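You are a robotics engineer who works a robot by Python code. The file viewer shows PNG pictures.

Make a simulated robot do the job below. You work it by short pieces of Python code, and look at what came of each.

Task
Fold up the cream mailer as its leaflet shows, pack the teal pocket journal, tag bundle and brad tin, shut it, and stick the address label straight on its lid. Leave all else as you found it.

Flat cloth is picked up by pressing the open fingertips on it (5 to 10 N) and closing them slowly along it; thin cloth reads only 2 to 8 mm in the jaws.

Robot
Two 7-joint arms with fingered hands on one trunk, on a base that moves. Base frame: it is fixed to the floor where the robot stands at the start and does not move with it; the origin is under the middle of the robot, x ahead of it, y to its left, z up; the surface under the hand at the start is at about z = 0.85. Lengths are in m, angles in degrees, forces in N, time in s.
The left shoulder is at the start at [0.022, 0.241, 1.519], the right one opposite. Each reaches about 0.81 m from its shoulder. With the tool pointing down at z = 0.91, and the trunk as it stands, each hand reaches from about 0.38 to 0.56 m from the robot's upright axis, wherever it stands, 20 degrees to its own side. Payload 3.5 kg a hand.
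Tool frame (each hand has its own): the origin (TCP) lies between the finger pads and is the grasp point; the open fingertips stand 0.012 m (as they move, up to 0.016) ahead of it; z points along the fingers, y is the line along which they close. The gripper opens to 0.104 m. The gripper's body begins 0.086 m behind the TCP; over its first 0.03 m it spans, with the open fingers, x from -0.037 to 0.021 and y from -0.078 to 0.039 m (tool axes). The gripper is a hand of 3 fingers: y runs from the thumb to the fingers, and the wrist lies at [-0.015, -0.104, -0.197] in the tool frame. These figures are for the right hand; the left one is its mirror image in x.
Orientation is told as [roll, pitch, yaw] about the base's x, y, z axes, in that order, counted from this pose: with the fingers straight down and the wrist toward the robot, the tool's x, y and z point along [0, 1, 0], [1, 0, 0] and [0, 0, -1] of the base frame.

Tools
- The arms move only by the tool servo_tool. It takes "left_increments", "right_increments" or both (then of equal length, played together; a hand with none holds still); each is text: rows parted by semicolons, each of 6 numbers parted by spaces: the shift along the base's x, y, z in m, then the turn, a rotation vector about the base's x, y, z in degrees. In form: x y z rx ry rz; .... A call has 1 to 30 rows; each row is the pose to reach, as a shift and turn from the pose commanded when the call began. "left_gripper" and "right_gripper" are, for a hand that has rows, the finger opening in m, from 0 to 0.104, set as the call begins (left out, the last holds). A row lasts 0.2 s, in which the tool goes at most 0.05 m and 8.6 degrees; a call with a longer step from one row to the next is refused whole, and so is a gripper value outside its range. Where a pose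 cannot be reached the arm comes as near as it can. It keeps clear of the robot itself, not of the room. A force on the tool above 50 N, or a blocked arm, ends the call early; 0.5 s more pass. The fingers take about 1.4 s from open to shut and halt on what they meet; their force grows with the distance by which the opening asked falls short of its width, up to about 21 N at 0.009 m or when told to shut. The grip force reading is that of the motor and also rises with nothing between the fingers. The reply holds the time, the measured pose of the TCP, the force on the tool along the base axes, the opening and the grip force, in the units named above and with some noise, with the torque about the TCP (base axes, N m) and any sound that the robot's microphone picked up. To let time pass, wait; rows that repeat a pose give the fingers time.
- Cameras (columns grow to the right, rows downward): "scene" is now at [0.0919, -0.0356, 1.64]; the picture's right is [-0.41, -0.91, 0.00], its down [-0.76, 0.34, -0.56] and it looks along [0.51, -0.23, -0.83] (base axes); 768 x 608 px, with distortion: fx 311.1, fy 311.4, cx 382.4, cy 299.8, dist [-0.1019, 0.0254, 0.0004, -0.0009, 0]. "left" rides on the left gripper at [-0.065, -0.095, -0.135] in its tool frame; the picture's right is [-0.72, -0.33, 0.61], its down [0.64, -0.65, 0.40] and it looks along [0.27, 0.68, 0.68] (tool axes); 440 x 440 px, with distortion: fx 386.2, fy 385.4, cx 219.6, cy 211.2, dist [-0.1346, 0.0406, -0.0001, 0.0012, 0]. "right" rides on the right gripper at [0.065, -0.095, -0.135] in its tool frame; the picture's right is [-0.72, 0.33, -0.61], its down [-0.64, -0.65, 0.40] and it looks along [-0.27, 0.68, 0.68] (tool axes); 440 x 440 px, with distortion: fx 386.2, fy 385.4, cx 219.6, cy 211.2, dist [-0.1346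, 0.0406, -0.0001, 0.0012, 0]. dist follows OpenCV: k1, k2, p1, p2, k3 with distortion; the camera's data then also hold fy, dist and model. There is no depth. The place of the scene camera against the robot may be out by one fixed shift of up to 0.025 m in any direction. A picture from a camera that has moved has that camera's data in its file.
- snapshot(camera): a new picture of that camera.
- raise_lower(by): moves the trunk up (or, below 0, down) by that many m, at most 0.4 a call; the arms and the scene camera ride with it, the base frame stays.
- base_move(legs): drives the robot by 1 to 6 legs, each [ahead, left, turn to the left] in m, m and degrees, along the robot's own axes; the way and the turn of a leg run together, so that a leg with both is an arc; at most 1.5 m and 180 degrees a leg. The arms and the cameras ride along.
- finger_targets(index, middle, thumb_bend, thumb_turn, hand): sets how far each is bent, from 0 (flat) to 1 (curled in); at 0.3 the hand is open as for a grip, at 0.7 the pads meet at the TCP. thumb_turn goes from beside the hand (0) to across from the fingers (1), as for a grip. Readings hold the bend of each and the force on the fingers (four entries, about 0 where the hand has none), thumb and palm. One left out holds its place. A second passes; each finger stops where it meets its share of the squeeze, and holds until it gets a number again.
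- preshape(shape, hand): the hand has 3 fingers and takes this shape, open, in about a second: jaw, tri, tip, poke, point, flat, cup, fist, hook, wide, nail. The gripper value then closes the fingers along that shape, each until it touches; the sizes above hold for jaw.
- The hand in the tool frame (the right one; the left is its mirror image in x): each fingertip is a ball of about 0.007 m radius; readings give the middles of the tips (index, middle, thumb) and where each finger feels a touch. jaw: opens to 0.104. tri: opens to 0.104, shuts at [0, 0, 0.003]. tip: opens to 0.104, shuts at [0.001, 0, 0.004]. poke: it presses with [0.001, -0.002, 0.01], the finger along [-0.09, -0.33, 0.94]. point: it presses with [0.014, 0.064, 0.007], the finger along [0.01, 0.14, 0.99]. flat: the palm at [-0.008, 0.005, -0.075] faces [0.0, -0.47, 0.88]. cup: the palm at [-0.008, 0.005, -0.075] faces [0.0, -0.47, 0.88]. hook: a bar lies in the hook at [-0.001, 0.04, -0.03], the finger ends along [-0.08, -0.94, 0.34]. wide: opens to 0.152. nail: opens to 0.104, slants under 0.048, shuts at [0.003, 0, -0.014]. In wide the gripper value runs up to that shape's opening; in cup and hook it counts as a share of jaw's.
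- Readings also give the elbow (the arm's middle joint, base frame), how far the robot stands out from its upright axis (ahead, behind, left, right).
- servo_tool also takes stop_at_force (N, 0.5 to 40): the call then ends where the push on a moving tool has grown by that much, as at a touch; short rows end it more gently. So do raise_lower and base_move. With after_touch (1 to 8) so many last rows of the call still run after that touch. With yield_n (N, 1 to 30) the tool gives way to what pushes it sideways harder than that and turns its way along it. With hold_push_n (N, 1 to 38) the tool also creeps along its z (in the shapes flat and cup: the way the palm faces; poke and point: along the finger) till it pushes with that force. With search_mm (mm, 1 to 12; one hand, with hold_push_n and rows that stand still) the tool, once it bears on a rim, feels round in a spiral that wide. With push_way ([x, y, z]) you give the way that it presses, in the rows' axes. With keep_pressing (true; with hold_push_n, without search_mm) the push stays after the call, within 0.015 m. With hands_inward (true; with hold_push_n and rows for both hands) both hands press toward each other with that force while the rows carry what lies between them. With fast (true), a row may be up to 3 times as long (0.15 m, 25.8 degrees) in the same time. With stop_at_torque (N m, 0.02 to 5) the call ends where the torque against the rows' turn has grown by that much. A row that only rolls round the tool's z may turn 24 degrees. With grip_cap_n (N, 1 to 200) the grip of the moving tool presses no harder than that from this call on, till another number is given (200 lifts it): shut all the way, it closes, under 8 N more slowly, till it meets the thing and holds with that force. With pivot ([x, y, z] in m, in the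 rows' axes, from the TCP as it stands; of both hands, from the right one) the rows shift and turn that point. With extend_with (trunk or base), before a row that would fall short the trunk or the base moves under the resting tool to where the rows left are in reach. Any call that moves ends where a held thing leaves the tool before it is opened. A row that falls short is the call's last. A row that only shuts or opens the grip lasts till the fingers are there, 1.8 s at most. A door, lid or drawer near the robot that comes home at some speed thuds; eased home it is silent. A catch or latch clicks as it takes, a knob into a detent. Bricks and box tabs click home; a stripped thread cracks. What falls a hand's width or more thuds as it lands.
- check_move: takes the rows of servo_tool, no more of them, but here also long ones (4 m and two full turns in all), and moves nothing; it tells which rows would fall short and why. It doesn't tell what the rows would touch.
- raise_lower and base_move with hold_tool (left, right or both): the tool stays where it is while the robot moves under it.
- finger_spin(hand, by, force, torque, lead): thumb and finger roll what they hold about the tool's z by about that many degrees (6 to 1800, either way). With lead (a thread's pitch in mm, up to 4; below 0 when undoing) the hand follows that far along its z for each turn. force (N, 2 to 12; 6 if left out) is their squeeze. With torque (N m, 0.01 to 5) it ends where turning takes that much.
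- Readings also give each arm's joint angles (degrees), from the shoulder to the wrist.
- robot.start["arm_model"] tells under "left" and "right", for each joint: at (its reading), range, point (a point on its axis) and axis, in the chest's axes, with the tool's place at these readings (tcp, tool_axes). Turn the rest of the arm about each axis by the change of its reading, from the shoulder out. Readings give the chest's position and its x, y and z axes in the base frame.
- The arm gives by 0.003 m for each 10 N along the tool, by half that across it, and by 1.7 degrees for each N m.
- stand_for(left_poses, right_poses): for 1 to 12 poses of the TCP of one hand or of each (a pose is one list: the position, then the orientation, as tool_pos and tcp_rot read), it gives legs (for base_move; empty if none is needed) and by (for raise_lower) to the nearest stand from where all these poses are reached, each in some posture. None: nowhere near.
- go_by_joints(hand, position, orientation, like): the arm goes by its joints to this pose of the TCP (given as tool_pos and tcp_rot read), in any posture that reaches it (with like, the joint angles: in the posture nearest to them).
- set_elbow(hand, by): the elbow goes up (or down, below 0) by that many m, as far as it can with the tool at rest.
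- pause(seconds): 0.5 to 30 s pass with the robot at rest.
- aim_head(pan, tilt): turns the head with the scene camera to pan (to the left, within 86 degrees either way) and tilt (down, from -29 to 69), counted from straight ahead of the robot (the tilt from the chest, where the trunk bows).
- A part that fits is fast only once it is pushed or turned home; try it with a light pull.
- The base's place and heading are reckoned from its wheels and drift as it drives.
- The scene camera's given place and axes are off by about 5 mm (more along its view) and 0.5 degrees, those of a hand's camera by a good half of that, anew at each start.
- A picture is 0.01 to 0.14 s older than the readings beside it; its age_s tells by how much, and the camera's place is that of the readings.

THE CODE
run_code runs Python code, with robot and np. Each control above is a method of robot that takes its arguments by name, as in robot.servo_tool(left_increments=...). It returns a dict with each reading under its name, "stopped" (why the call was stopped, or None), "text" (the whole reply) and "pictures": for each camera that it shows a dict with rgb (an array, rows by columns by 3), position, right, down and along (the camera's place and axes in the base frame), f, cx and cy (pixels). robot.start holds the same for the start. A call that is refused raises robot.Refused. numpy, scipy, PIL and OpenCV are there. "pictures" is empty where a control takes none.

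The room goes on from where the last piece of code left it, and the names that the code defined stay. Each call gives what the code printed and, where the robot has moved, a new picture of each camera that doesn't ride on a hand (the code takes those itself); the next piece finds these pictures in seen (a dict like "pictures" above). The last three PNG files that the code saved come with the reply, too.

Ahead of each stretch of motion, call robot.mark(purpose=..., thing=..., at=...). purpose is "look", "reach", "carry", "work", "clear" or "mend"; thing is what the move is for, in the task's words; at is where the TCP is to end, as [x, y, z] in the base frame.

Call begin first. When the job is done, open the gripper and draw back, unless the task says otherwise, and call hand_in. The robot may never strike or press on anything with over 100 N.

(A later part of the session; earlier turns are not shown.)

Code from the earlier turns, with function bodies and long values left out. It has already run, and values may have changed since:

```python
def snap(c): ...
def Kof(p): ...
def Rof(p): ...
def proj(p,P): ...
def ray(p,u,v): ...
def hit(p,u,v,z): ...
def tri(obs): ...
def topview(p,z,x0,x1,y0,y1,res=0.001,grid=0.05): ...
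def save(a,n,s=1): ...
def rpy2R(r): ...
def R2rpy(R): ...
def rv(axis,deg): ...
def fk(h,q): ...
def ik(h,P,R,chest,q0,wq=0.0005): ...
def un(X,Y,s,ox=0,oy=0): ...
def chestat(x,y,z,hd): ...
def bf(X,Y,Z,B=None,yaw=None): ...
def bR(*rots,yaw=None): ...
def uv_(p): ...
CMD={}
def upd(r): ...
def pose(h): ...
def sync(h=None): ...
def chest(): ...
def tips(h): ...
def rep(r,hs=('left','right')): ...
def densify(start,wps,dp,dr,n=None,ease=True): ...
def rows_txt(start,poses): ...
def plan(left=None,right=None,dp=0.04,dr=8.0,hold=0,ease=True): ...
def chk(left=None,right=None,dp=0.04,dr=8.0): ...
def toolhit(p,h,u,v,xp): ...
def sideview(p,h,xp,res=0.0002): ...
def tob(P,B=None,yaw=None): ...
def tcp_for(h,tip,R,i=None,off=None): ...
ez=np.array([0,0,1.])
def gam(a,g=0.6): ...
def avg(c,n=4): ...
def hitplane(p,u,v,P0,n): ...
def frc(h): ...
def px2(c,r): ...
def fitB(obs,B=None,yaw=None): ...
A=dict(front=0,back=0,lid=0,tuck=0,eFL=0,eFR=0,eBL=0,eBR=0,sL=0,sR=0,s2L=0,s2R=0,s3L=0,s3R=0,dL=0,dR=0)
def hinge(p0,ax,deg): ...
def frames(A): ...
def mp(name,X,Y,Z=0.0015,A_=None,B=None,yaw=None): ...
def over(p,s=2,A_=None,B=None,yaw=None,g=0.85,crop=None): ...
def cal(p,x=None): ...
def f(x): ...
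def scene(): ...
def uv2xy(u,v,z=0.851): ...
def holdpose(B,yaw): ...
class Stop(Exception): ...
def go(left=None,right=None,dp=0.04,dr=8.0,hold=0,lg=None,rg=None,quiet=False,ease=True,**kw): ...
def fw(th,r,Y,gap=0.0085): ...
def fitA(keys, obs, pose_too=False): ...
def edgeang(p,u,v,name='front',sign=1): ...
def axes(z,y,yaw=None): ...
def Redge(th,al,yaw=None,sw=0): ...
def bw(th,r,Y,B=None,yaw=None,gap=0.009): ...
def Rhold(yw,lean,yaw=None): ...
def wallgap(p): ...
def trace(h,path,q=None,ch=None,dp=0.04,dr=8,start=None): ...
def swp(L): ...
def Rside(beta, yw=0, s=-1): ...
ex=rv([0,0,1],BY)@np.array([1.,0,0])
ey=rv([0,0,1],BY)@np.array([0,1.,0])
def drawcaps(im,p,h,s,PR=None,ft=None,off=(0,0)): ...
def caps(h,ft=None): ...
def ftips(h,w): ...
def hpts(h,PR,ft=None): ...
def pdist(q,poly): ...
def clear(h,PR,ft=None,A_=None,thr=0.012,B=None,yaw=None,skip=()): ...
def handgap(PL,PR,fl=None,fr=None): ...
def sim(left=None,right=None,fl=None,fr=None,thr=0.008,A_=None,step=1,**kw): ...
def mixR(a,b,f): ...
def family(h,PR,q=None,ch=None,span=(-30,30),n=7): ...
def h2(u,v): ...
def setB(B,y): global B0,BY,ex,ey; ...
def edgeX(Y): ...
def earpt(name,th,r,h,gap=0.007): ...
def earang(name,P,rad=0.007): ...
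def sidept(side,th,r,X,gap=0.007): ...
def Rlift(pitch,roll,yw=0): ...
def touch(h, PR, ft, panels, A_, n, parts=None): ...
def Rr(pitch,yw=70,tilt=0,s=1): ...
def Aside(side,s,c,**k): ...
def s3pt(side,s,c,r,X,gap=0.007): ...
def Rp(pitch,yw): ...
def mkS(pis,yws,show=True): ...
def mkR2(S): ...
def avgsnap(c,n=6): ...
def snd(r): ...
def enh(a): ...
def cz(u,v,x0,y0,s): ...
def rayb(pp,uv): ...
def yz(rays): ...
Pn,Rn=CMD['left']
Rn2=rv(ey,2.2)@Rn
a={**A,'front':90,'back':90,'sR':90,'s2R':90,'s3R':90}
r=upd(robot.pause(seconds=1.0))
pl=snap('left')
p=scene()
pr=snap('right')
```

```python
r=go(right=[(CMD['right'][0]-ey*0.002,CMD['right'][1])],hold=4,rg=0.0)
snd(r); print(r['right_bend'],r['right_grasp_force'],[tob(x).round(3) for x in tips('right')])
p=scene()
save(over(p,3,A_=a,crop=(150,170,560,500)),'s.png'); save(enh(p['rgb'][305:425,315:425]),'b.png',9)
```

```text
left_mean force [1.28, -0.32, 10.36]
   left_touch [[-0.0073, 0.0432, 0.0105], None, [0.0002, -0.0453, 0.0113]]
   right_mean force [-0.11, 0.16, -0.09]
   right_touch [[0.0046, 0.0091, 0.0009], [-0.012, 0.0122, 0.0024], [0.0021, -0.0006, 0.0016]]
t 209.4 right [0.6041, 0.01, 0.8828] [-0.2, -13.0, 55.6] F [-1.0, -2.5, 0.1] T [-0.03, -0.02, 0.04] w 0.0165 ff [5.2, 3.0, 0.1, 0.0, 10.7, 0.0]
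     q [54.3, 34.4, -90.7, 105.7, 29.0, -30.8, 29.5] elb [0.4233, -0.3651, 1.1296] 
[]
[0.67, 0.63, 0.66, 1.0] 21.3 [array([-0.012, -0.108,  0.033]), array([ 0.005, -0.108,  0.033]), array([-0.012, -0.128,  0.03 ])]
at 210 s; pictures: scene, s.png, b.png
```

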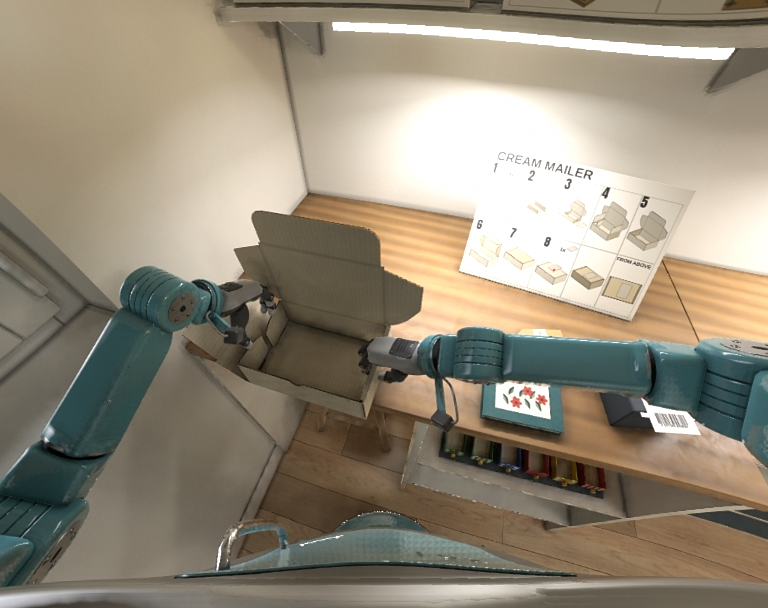

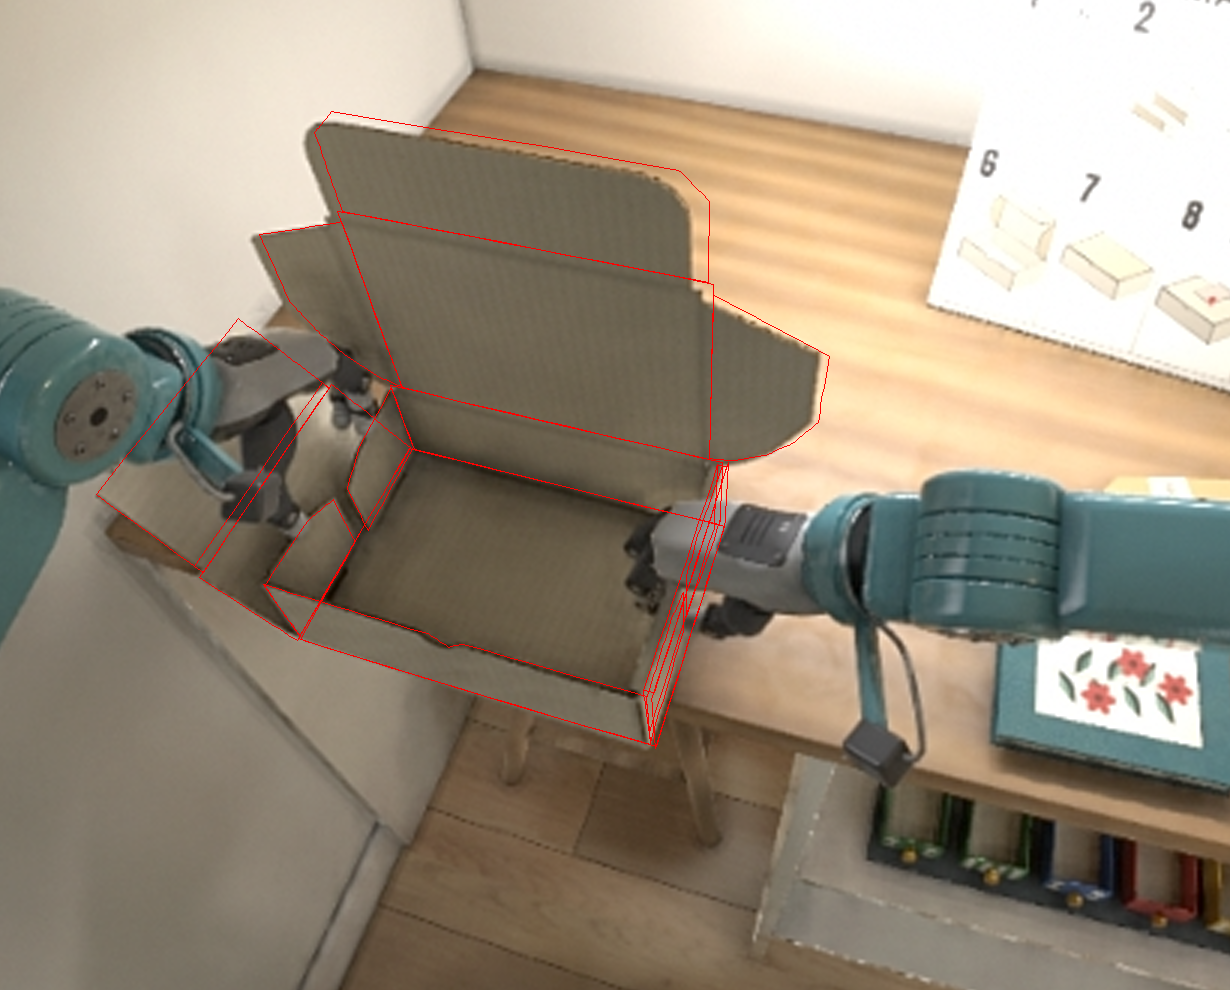

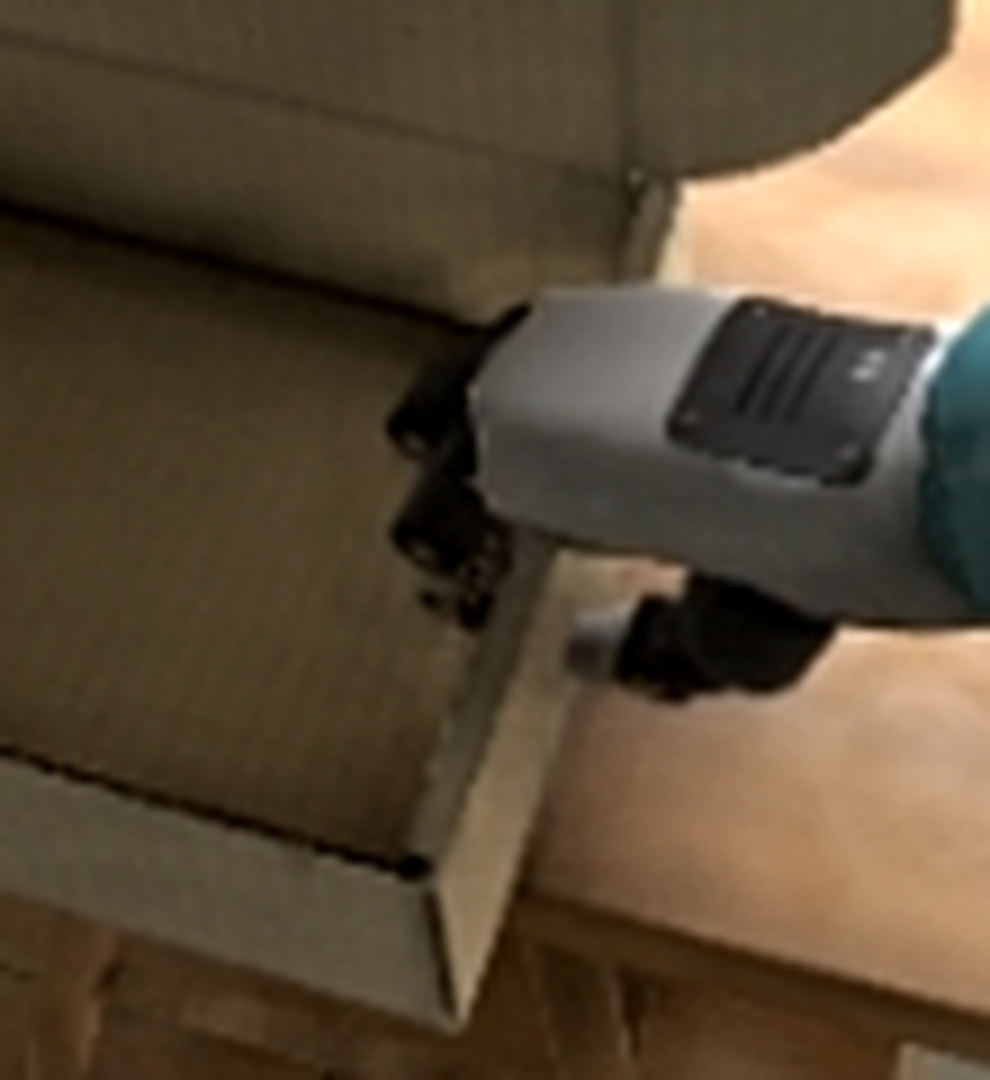

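```python
print(r['text'][-900:]); print(list(r.keys()))
r=upd(robot.pause(seconds=0.5)); rep(r,('right',)); print(r['text'][:200], r['text'][-400:]); print(r['right_bend'],[tob(x).round(4) for x in tips('right')])
```

```text
e: [-1.0, -2.5, 0.1]
right_mean force: [-0.11, 0.16, -0.09]
right_ft_torque: [-0.03, -0.02, 0.04]
right_width: 0.0165
right_grasp_force: 21.3
right_shape: wide
right_bend: [0.67, 0.63, 0.66, 1.0]
right_finger forces: [5.2, 3.0, 0.1, 0.0, 10.7, 0.0]
right_fingertips: [[0.0063, 0.0129, 0.0021], [-0.0101, 0.017, 0.003], [0.0018, -0.0062, 0.0007]]
right_touch: [[0.0046, 0.0091, 0.0009], [-0.012, 0.0122, 0.0024], [0.0021, -0.0006, 0.0016]]
right_joint angles: [54.3, 34.4, -90.7, 105.7, 29.0, -30.8, 29.5]
right_elbow: [0.4233, -0.3651, 1.1296]
right joints allow a turn about the tool's z of: [110.0, -20.0]
trunk travel left (down, up): [-0.392, 0.362]
robot x, y, heading: [0.2103, 0.0461, -5.2]
stands out: [0.544, 0.24, 0.441, 0.447]
chest position: [0.2332, 0.0428, 1.2986]
chest axes: [[0.9937, -0.0919, -0.0647], [0.0921, 0.9957, 0.0005], [0.0643, -0.0065, 0.9979]]
head pan, tilt: [0.0, 50.0]
['stopped', 'text', 't', 'left_tool_pos', 'left_tcp_rot', 'left_wrist_force', 'left_mean force', 'left_ft_torque', 'left_width', 'left_grasp_force', 'left_shape', 'left_bend', 'left_finger forces', 'left_fingertips', 'left_touch', 'left_joint angles', 'left_elbow', 'right_tool_pos', 'right_tcp_rot', 'right_wrist_force', 'right_mean force', 'right_ft_torque', 'right_width', 'right_grasp_force', 'right_shape', 'right_bend', 'right_finger forces', 'right_fingertips', 'right_touch', 'right_joint angles', 'right_elbow', "right joints allow a turn about the tool's z of", 'trunk travel left (down, up)', 'robot x, y, heading', 'stands out', 'chest position', 'chest axes',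 'head pan, tilt', 'pictures']
   left_mean force [1.26, -0.33, 10.44]
   left_touch [[-0.0071, 0.0429, 0.011], None, [0.0005, -0.0463, 0.0109]]
   right_mean force [-1.9, -1.9, 0.16]
   right_touch [[0.0048, 0.0075, 0.0016], [-0.0131, 0.0119, 0.0019], [0.0007, -0.0007, 0.0018]]
t 210.0 right [0.6041, 0.0101, 0.8828] [-0.2, -13.0, 55.7] F [-1.8, -2.3, 0.7] T [-0.04, -0.01, -0.01] w 0.0151 ff [8.3, 5.2, 0.0, 0.1, 16.1, 0.0]
     q [54.4, 34.4, -90.7, 105.7, 29.1, -30.8, 29.4] elb [0.4233, -0.3651, 1.1296] 
t: 210.0
left_tool_pos: [0.7024, 0.2311, 0.9313]
left_tcp_rot: [0.0, -0.1, -18.9]
left_wrist_force: [1.2, -0.3, 9.4]
left_mean force: [1.26, -0.33, 10.44]
left_ft_torque: [-0.13, -0.12, 0.01]
left_wid ]]
right_joint angles: [54.4, 34.4, -90.7, 105.7, 29.1, -30.8, 29.4]
right_elbow: [0.4233, -0.3651, 1.1296]
trunk travel left (down, up): [-0.392, 0.362]
robot x, y, heading: [0.2103, 0.0462, -5.2]
stands out: [0.544, 0.24, 0.441, 0.447]
chest position: [0.2331, 0.0429, 1.2986]
chest axes: [[0.9937, -0.0918, -0.0646], [0.0921, 0.9958, 0.0004], [0.0643, -0.0064, 0.9979]]
head pan, tilt: [0.0, 50.0]
[0.68, 0.63, 0.67, 1.0] [array([-0.0124, -0.1083,  0.0326]), array([ 0.006 , -0.1079,  0.0327]), array([-0.0105, -0.1267,  0.0294])]
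at 210 s; pictures: scene
```

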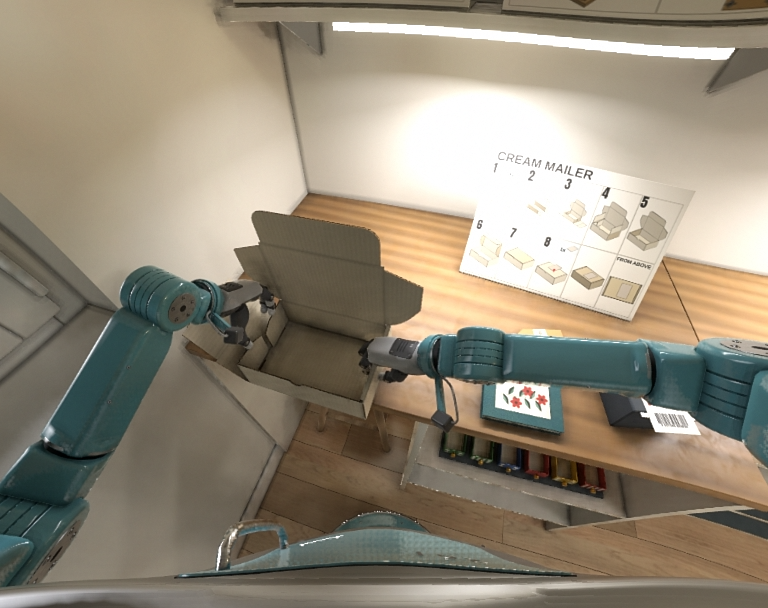

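```python
r=go(right=[CMD['right']],hold=2,rg=0.03)
snd(r); print(r['right_bend'],r['right_grasp_force'],[tob(x).round(3) for x in tips('right')])
p=avgsnap('scene',3); pr=snap('right')
save(enh(p['rgb'][305:425,315:425]),'b.png',9); save(over(pr,2,A_=a),'h.png')
```

```text
left_mean force [0.89, -0.16, 10.33]
   left_touch [[-0.0075, 0.0425, 0.0122], None, [-0.0005, -0.045, 0.0109]]
   right_mean force [-0.21, 0.45, -0.04]
   right_touch [[0.0049, 0.0163, 0.004], None, None]
t 212.1 right [0.6043, 0.0112, 0.8847] [-0.2, -13.1, 55.6] F [1.3, 1.0, 0.1] T [-0.01, 0.01, 0.0] w 0.0327 ff [1.2, 0.2, 0.1, 0.0, 0.1, 0.1]
     q [54.3, 34.4, -90.6, 105.7, 28.9, -30.8, 29.5] elb [0.4255, -0.3642, 1.1322] 
[]
[0.58, 0.55, 0.58, 1.0] 0.1 [array([-0.01 , -0.098,  0.035]), array([ 0.008, -0.097,  0.035]), array([-0.014, -0.143,  0.026])]
at 212 s; pictures: scene, b.png, h.png
```

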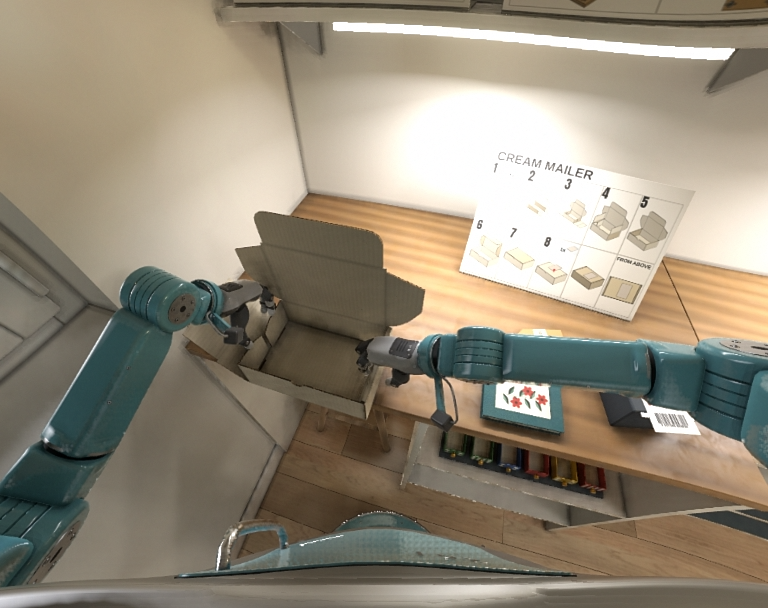

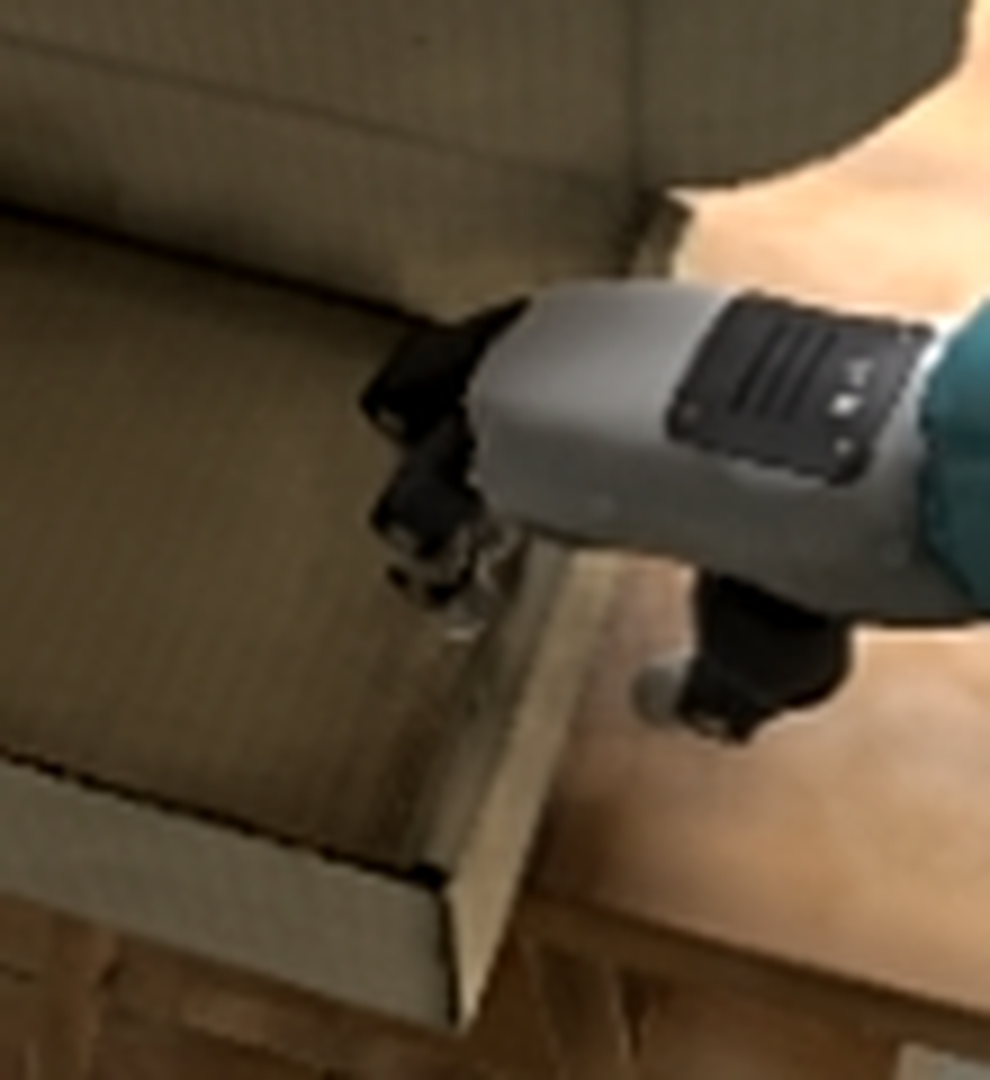

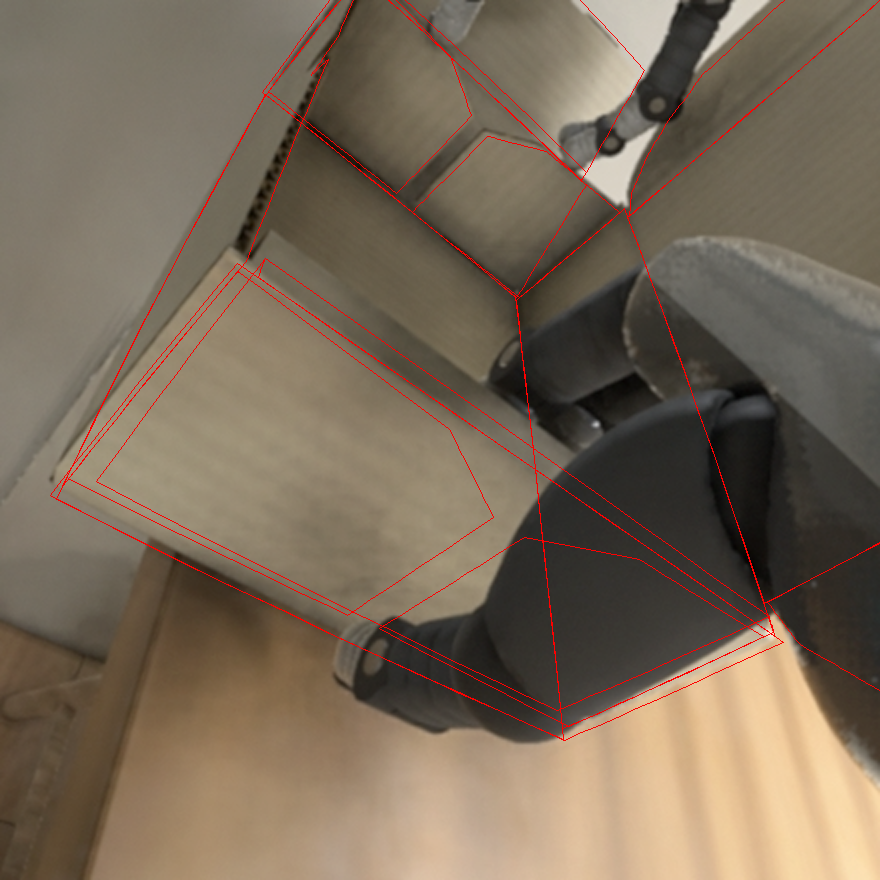

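```python
p=avgsnap('scene',10); pr=avgsnap('right',6)
save(enh(p['rgb'][180:260,580:680]),'a.png',10)
save(enh(pr['rgb'][90:220,80:280]),'b.png',7)
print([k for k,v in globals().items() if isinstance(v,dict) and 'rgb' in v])
```

```text
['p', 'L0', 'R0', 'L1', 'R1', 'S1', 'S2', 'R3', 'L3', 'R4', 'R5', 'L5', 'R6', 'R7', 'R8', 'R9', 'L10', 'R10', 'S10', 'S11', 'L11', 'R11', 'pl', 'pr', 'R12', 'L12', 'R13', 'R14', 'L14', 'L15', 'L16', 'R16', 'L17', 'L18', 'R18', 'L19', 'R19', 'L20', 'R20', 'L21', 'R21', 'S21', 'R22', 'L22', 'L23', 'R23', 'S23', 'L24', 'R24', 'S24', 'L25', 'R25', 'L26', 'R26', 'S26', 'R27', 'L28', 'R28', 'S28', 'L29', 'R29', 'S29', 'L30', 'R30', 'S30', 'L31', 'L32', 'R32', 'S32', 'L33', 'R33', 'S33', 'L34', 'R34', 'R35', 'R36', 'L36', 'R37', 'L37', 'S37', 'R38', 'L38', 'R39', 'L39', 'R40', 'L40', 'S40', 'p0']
at 212 s; pictures: a.png, b.png
```

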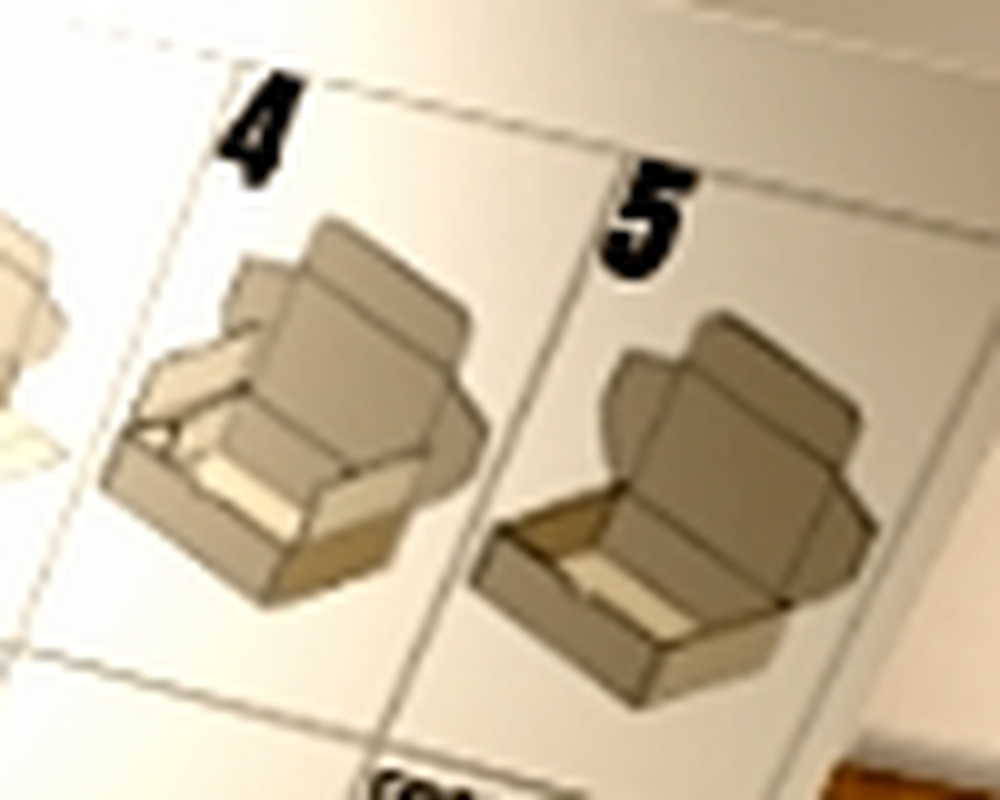

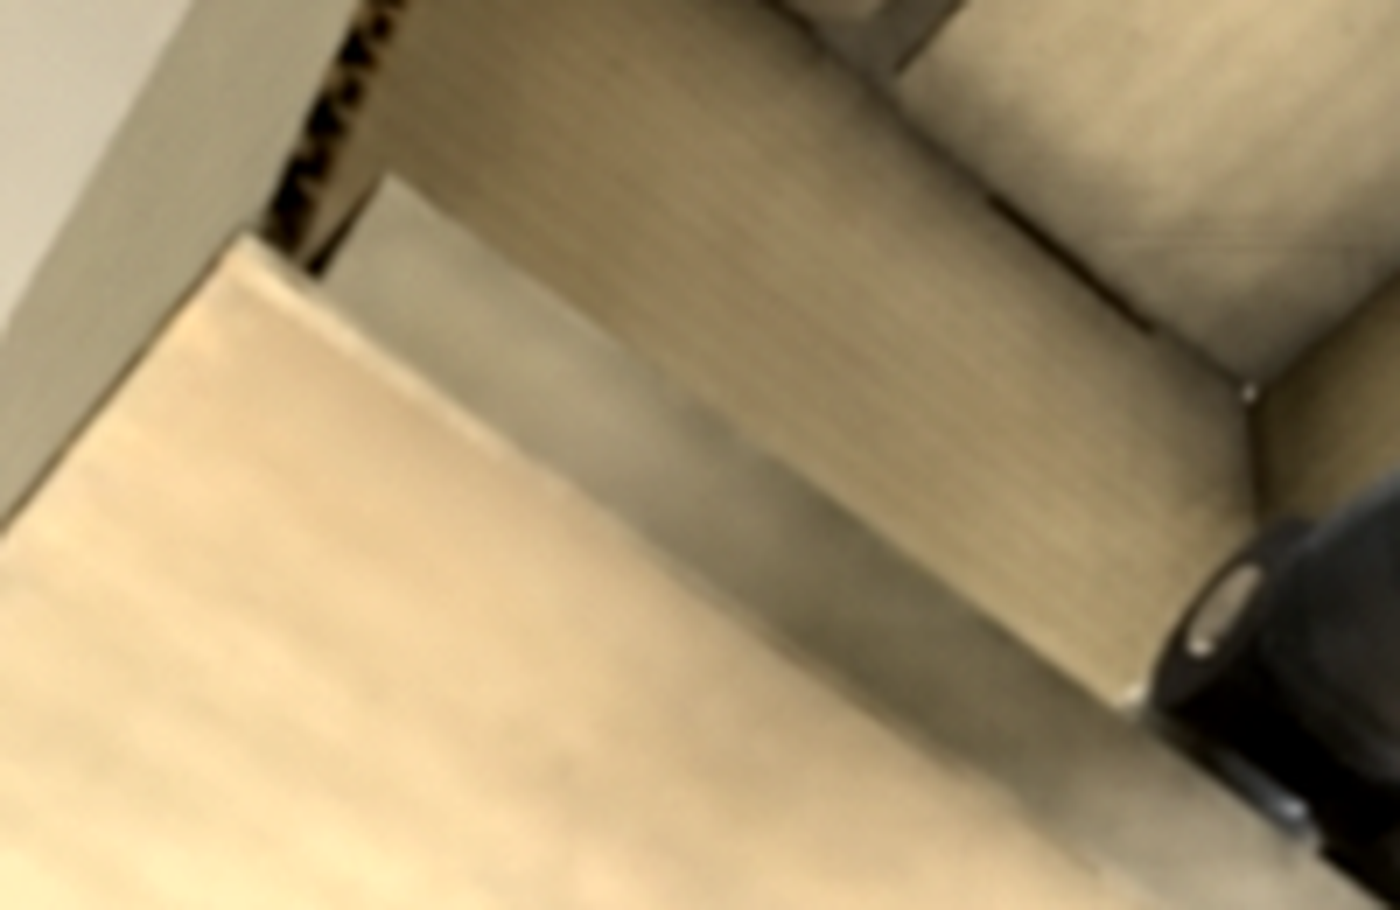

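```python
robot.mark(purpose='work',thing='cream mailer right roll flap',at=(CMD['right'][0]+ex*0.028).round(3).tolist())
r=go(right=[(CMD['right'][0]+ex*0.028+ey*0.002-ez*0.004,CMD['right'][1])],dp=0.012)
r=go(right=[CMD['right']],hold=3,rg=0.0,grip_cap_n=8); snd(r)
print(r['right_bend'],r['right_grasp_force'],[tob(x).round(3) for x in tips('right')])
p=avgsnap('scene',3); pr=snap('right'); pl=snap('left')
save(enh(p['rgb'][305:425,315:425]),'b.png',9); save(np.hstack([over(pl,2,A_=a),over(pr,2,A_=a)]),'h.png')
```

```text
left_touch [[-0.0077, 0.0438, 0.0108], None, [-0.0014, -0.0446, 0.0104]]
   right_touch [None, [-0.0117, 0.017, 0.0035], None]
t 213.5 right [0.632, 0.004, 0.8805] [-0.2, -13.1, 55.6] F [0.4, 2.1, 0.2] T [0.03, 0.0, -0.01] w 0.0303 ff [0.0, 1.5, 0.0, 0.0, 0.1, 0.0]
     q [58.3, 33.1, -93.1, 99.6, 35.3, -26.0, 25.8] elb [0.4371, -0.3588, 1.1393] 
   left_mean force [-0.06, -0.11, 10.83]
   left_touch [[-0.0067, 0.0433, 0.0125], None, [0.0016, -0.0445, 0.0112]]
   right_mean force [-0.36, -0.51, 0.11]
   right_touch [[0.0046, 0.0077, 0.0024], None, [0.0022, -0.004, 0.004]]
t 215.8 right [0.6315, 0.0018, 0.8799] [-0.2, -12.9, 55.5] F [-2.0, -2.9, -0.5] T [-0.06, -0.01, 0.03] w 0.0152 ff [1.8, 0.3, 0.0, 0.0, 5.7, 0.0]
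     q [58.2, 33.2, -93.1, 99.7, 35.3, -26.2, 25.9] elb [0.4368, -0.3597, 1.1398] 
[]
[0.67, 0.62, 0.66, 1.0] 7.8 [array([ 0.016, -0.106,  0.029]), array([ 0.034, -0.105,  0.03 ]), array([ 0.018, -0.128,  0.025])]
at 216 s; pictures: scene, b.png, h.png
```

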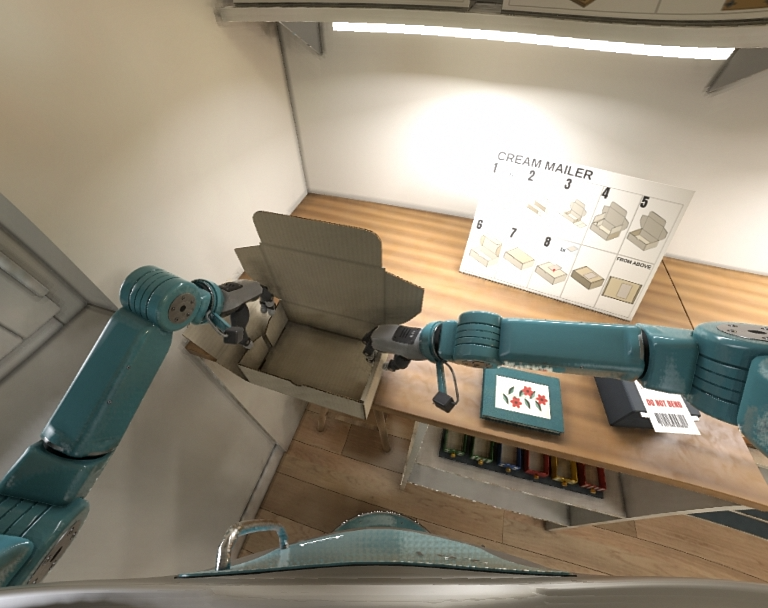

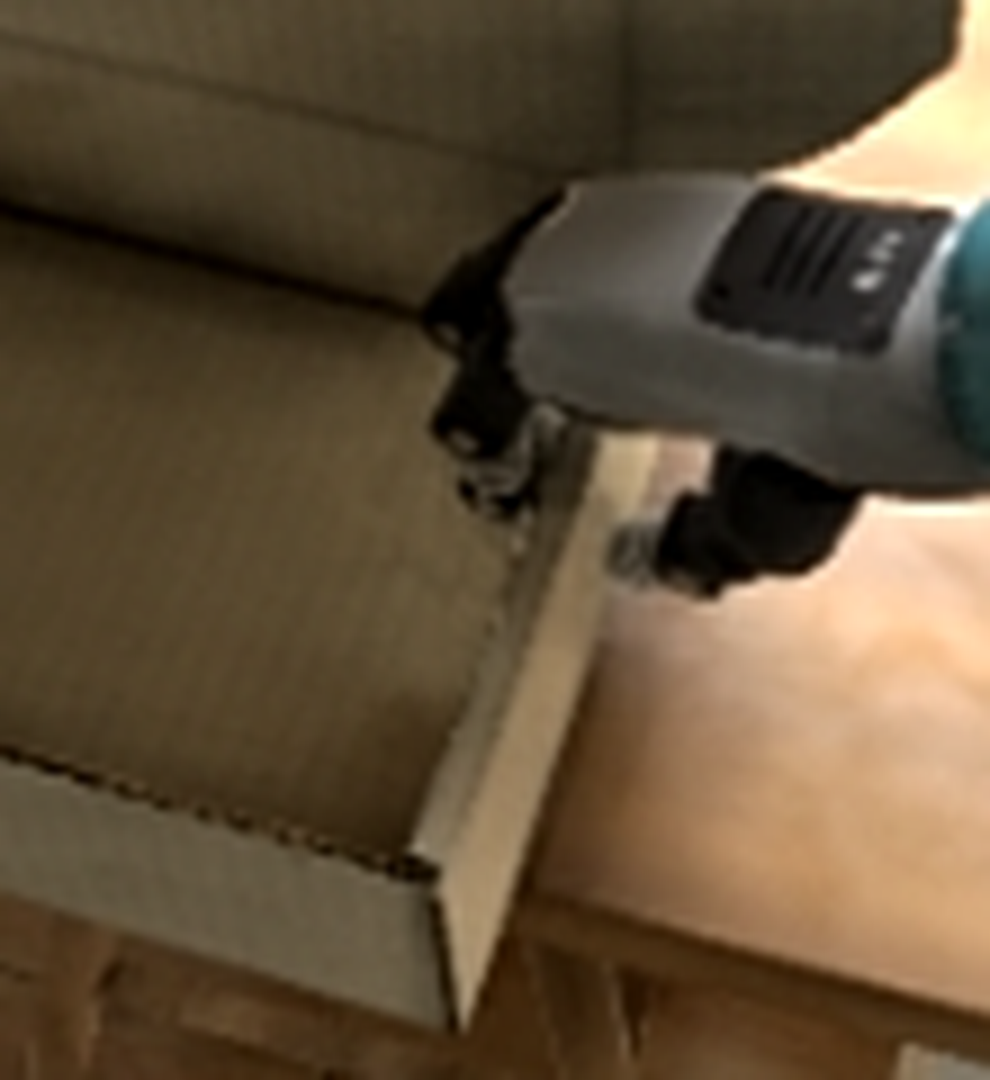

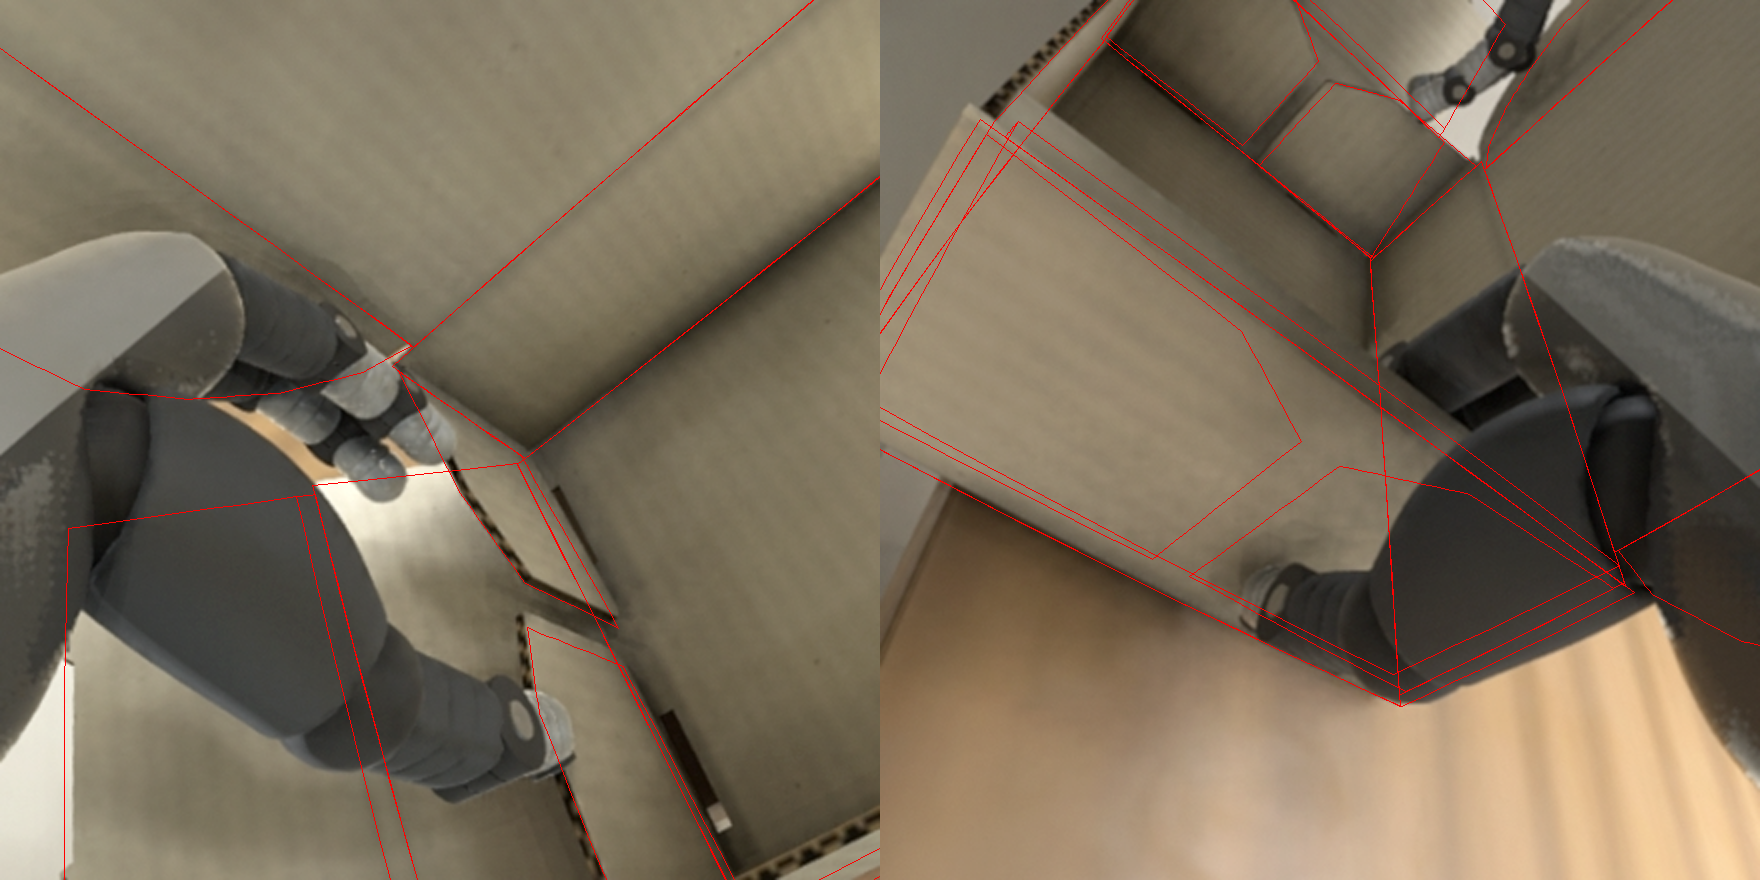

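```python
A.update(front=90,back=90,sR=92,s2R=60,s3R=120)
fl=np.array(ftips('left',0.066))
RLS=Rp(4,-72)
PS=tcp_for('left',bf(-0.046,-0.112,0.100),RLS,off=fl[0])
Pn,Rn=CMD['left']
Lp=[(Pn+[0,0,0.022],mixR(Rn,RLS,0.04)),(bf(-0.035,0.03,0.115),mixR(Rn,RLS,0.5)),PS]
sim(Lp,fl=fl,dp=0.035,thr=0.012); trace('left',Lp); print(handgap((PS[0]-[0,0,0.02],RLS),pose('right')))
```

```text
0 L[0.001 0.121 0.082] {'eFL': ('t2', 0), 'eBL': ('f0', -1)}  
1 L[-0.001  0.117  0.098] {}  
2 L[-0.009  0.096  0.102] {}  
3 L[-0.017  0.075  0.106] {}  
4 L[-0.026  0.054  0.11 ] {}  
5 L[-0.034  0.033  0.114] {}  
6 L[-0.038  0.011  0.112] {}  
7 L[-0.042 -0.011  0.11 ] {}  
8 L[-0.046 -0.033  0.107] {}  ('f1', 'p0', 34)
9 L[-0.05  -0.054  0.104] {}  ('f1', 'p0', 23)
10 L[-0.052 -0.067  0.102] {}  ('f1', 'palm', 22)
11 L[-0.053 -0.072  0.101] {}  ('p1', 'palm', 22)
0 [ 19.  28. -16. 113.  29. -80.   9.] err 0.000 0 elb [0.38 0.41 1.05] wr [0.61 0.29 1.15] wall 0.083 0.164
1 [ 19.  32. -21. 119.  49. -80. -13.] err 0.000 0 elb [0.38 0.42 1.05] wr [0.59 0.26 1.16] wall 0.075 0.194
2 [ 27.  25. -35. 111.  64. -83. -40.] err 0.000 0 elb [0.42 0.38 1.05] wr [0.6  0.19 1.14] wall 0.098 0.237
('p1', 'palm', 18)
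at 216 s; pictures: none, as the robot has not moved
```

```python
robot.mark(purpose='reach',thing='cream mailer right wall top',at=PS[0].round(3).tolist())
r=go(Lp,dp=0.035,dr=7); sync('left'); rep(r,('right',))
print([tob(x).round(4) for x in tips('left')])
p=avgsnap('scene',3); pr=snap('right'); pl=avgsnap('left',3)
save(over(p,3,crop=(150,170,560,500)),'s.png'); save(np.hstack([over(pl,2),over(pr,2)]),'h.png'); save(enh(pl['rgb']),'a.png',3)
```

```text
right_touch [[0.004, 0.0079, 0.002], [-0.0113, 0.0116, 0.0024], [0.0, -0.0024, 0.003]]
t 219.1 left [0.5816, 0.0714, 0.9509] [-0.2, -3.7, -93.0] F [-0.7, -0.2, 0.0] T [-0.01, -0.04, 0.02] w 0.0669 ff [0.0, 0.0, 0.1, 0.1, 0.0, 0.1]
     q [27.5, 25.1, -35.7, 111.9, 63.6, -82.3, -38.8] elb [0.4201, 0.382, 1.0491] wall 0.09
   right_touch [[0.004, 0.0079, 0.002], [-0.0113, 0.0116, 0.0024], [0.0, -0.0024, 0.003]]
t 219.1 right [0.6327, 0.0019, 0.8801] [-0.2, -13.0, 55.6] F [-0.8, -0.4, 1.1] T [-0.02, 0.04, -0.01] w 0.0132 ff [2.6, 1.7, 0.1, 0.1, 4.4, 0.0]
     q [58.3, 33.1, -93.1, 99.7, 35.3, -26.1, 25.9] elb [0.4372, -0.3618, 1.1413] 
[array([-0.0459, -0.1131,  0.0985]), array([-0.0297, -0.1082,  0.0974]), array([-0.0654, -0.0357,  0.0945])]
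at 219 s; pictures: scene, s.png, h.png, a.png
```

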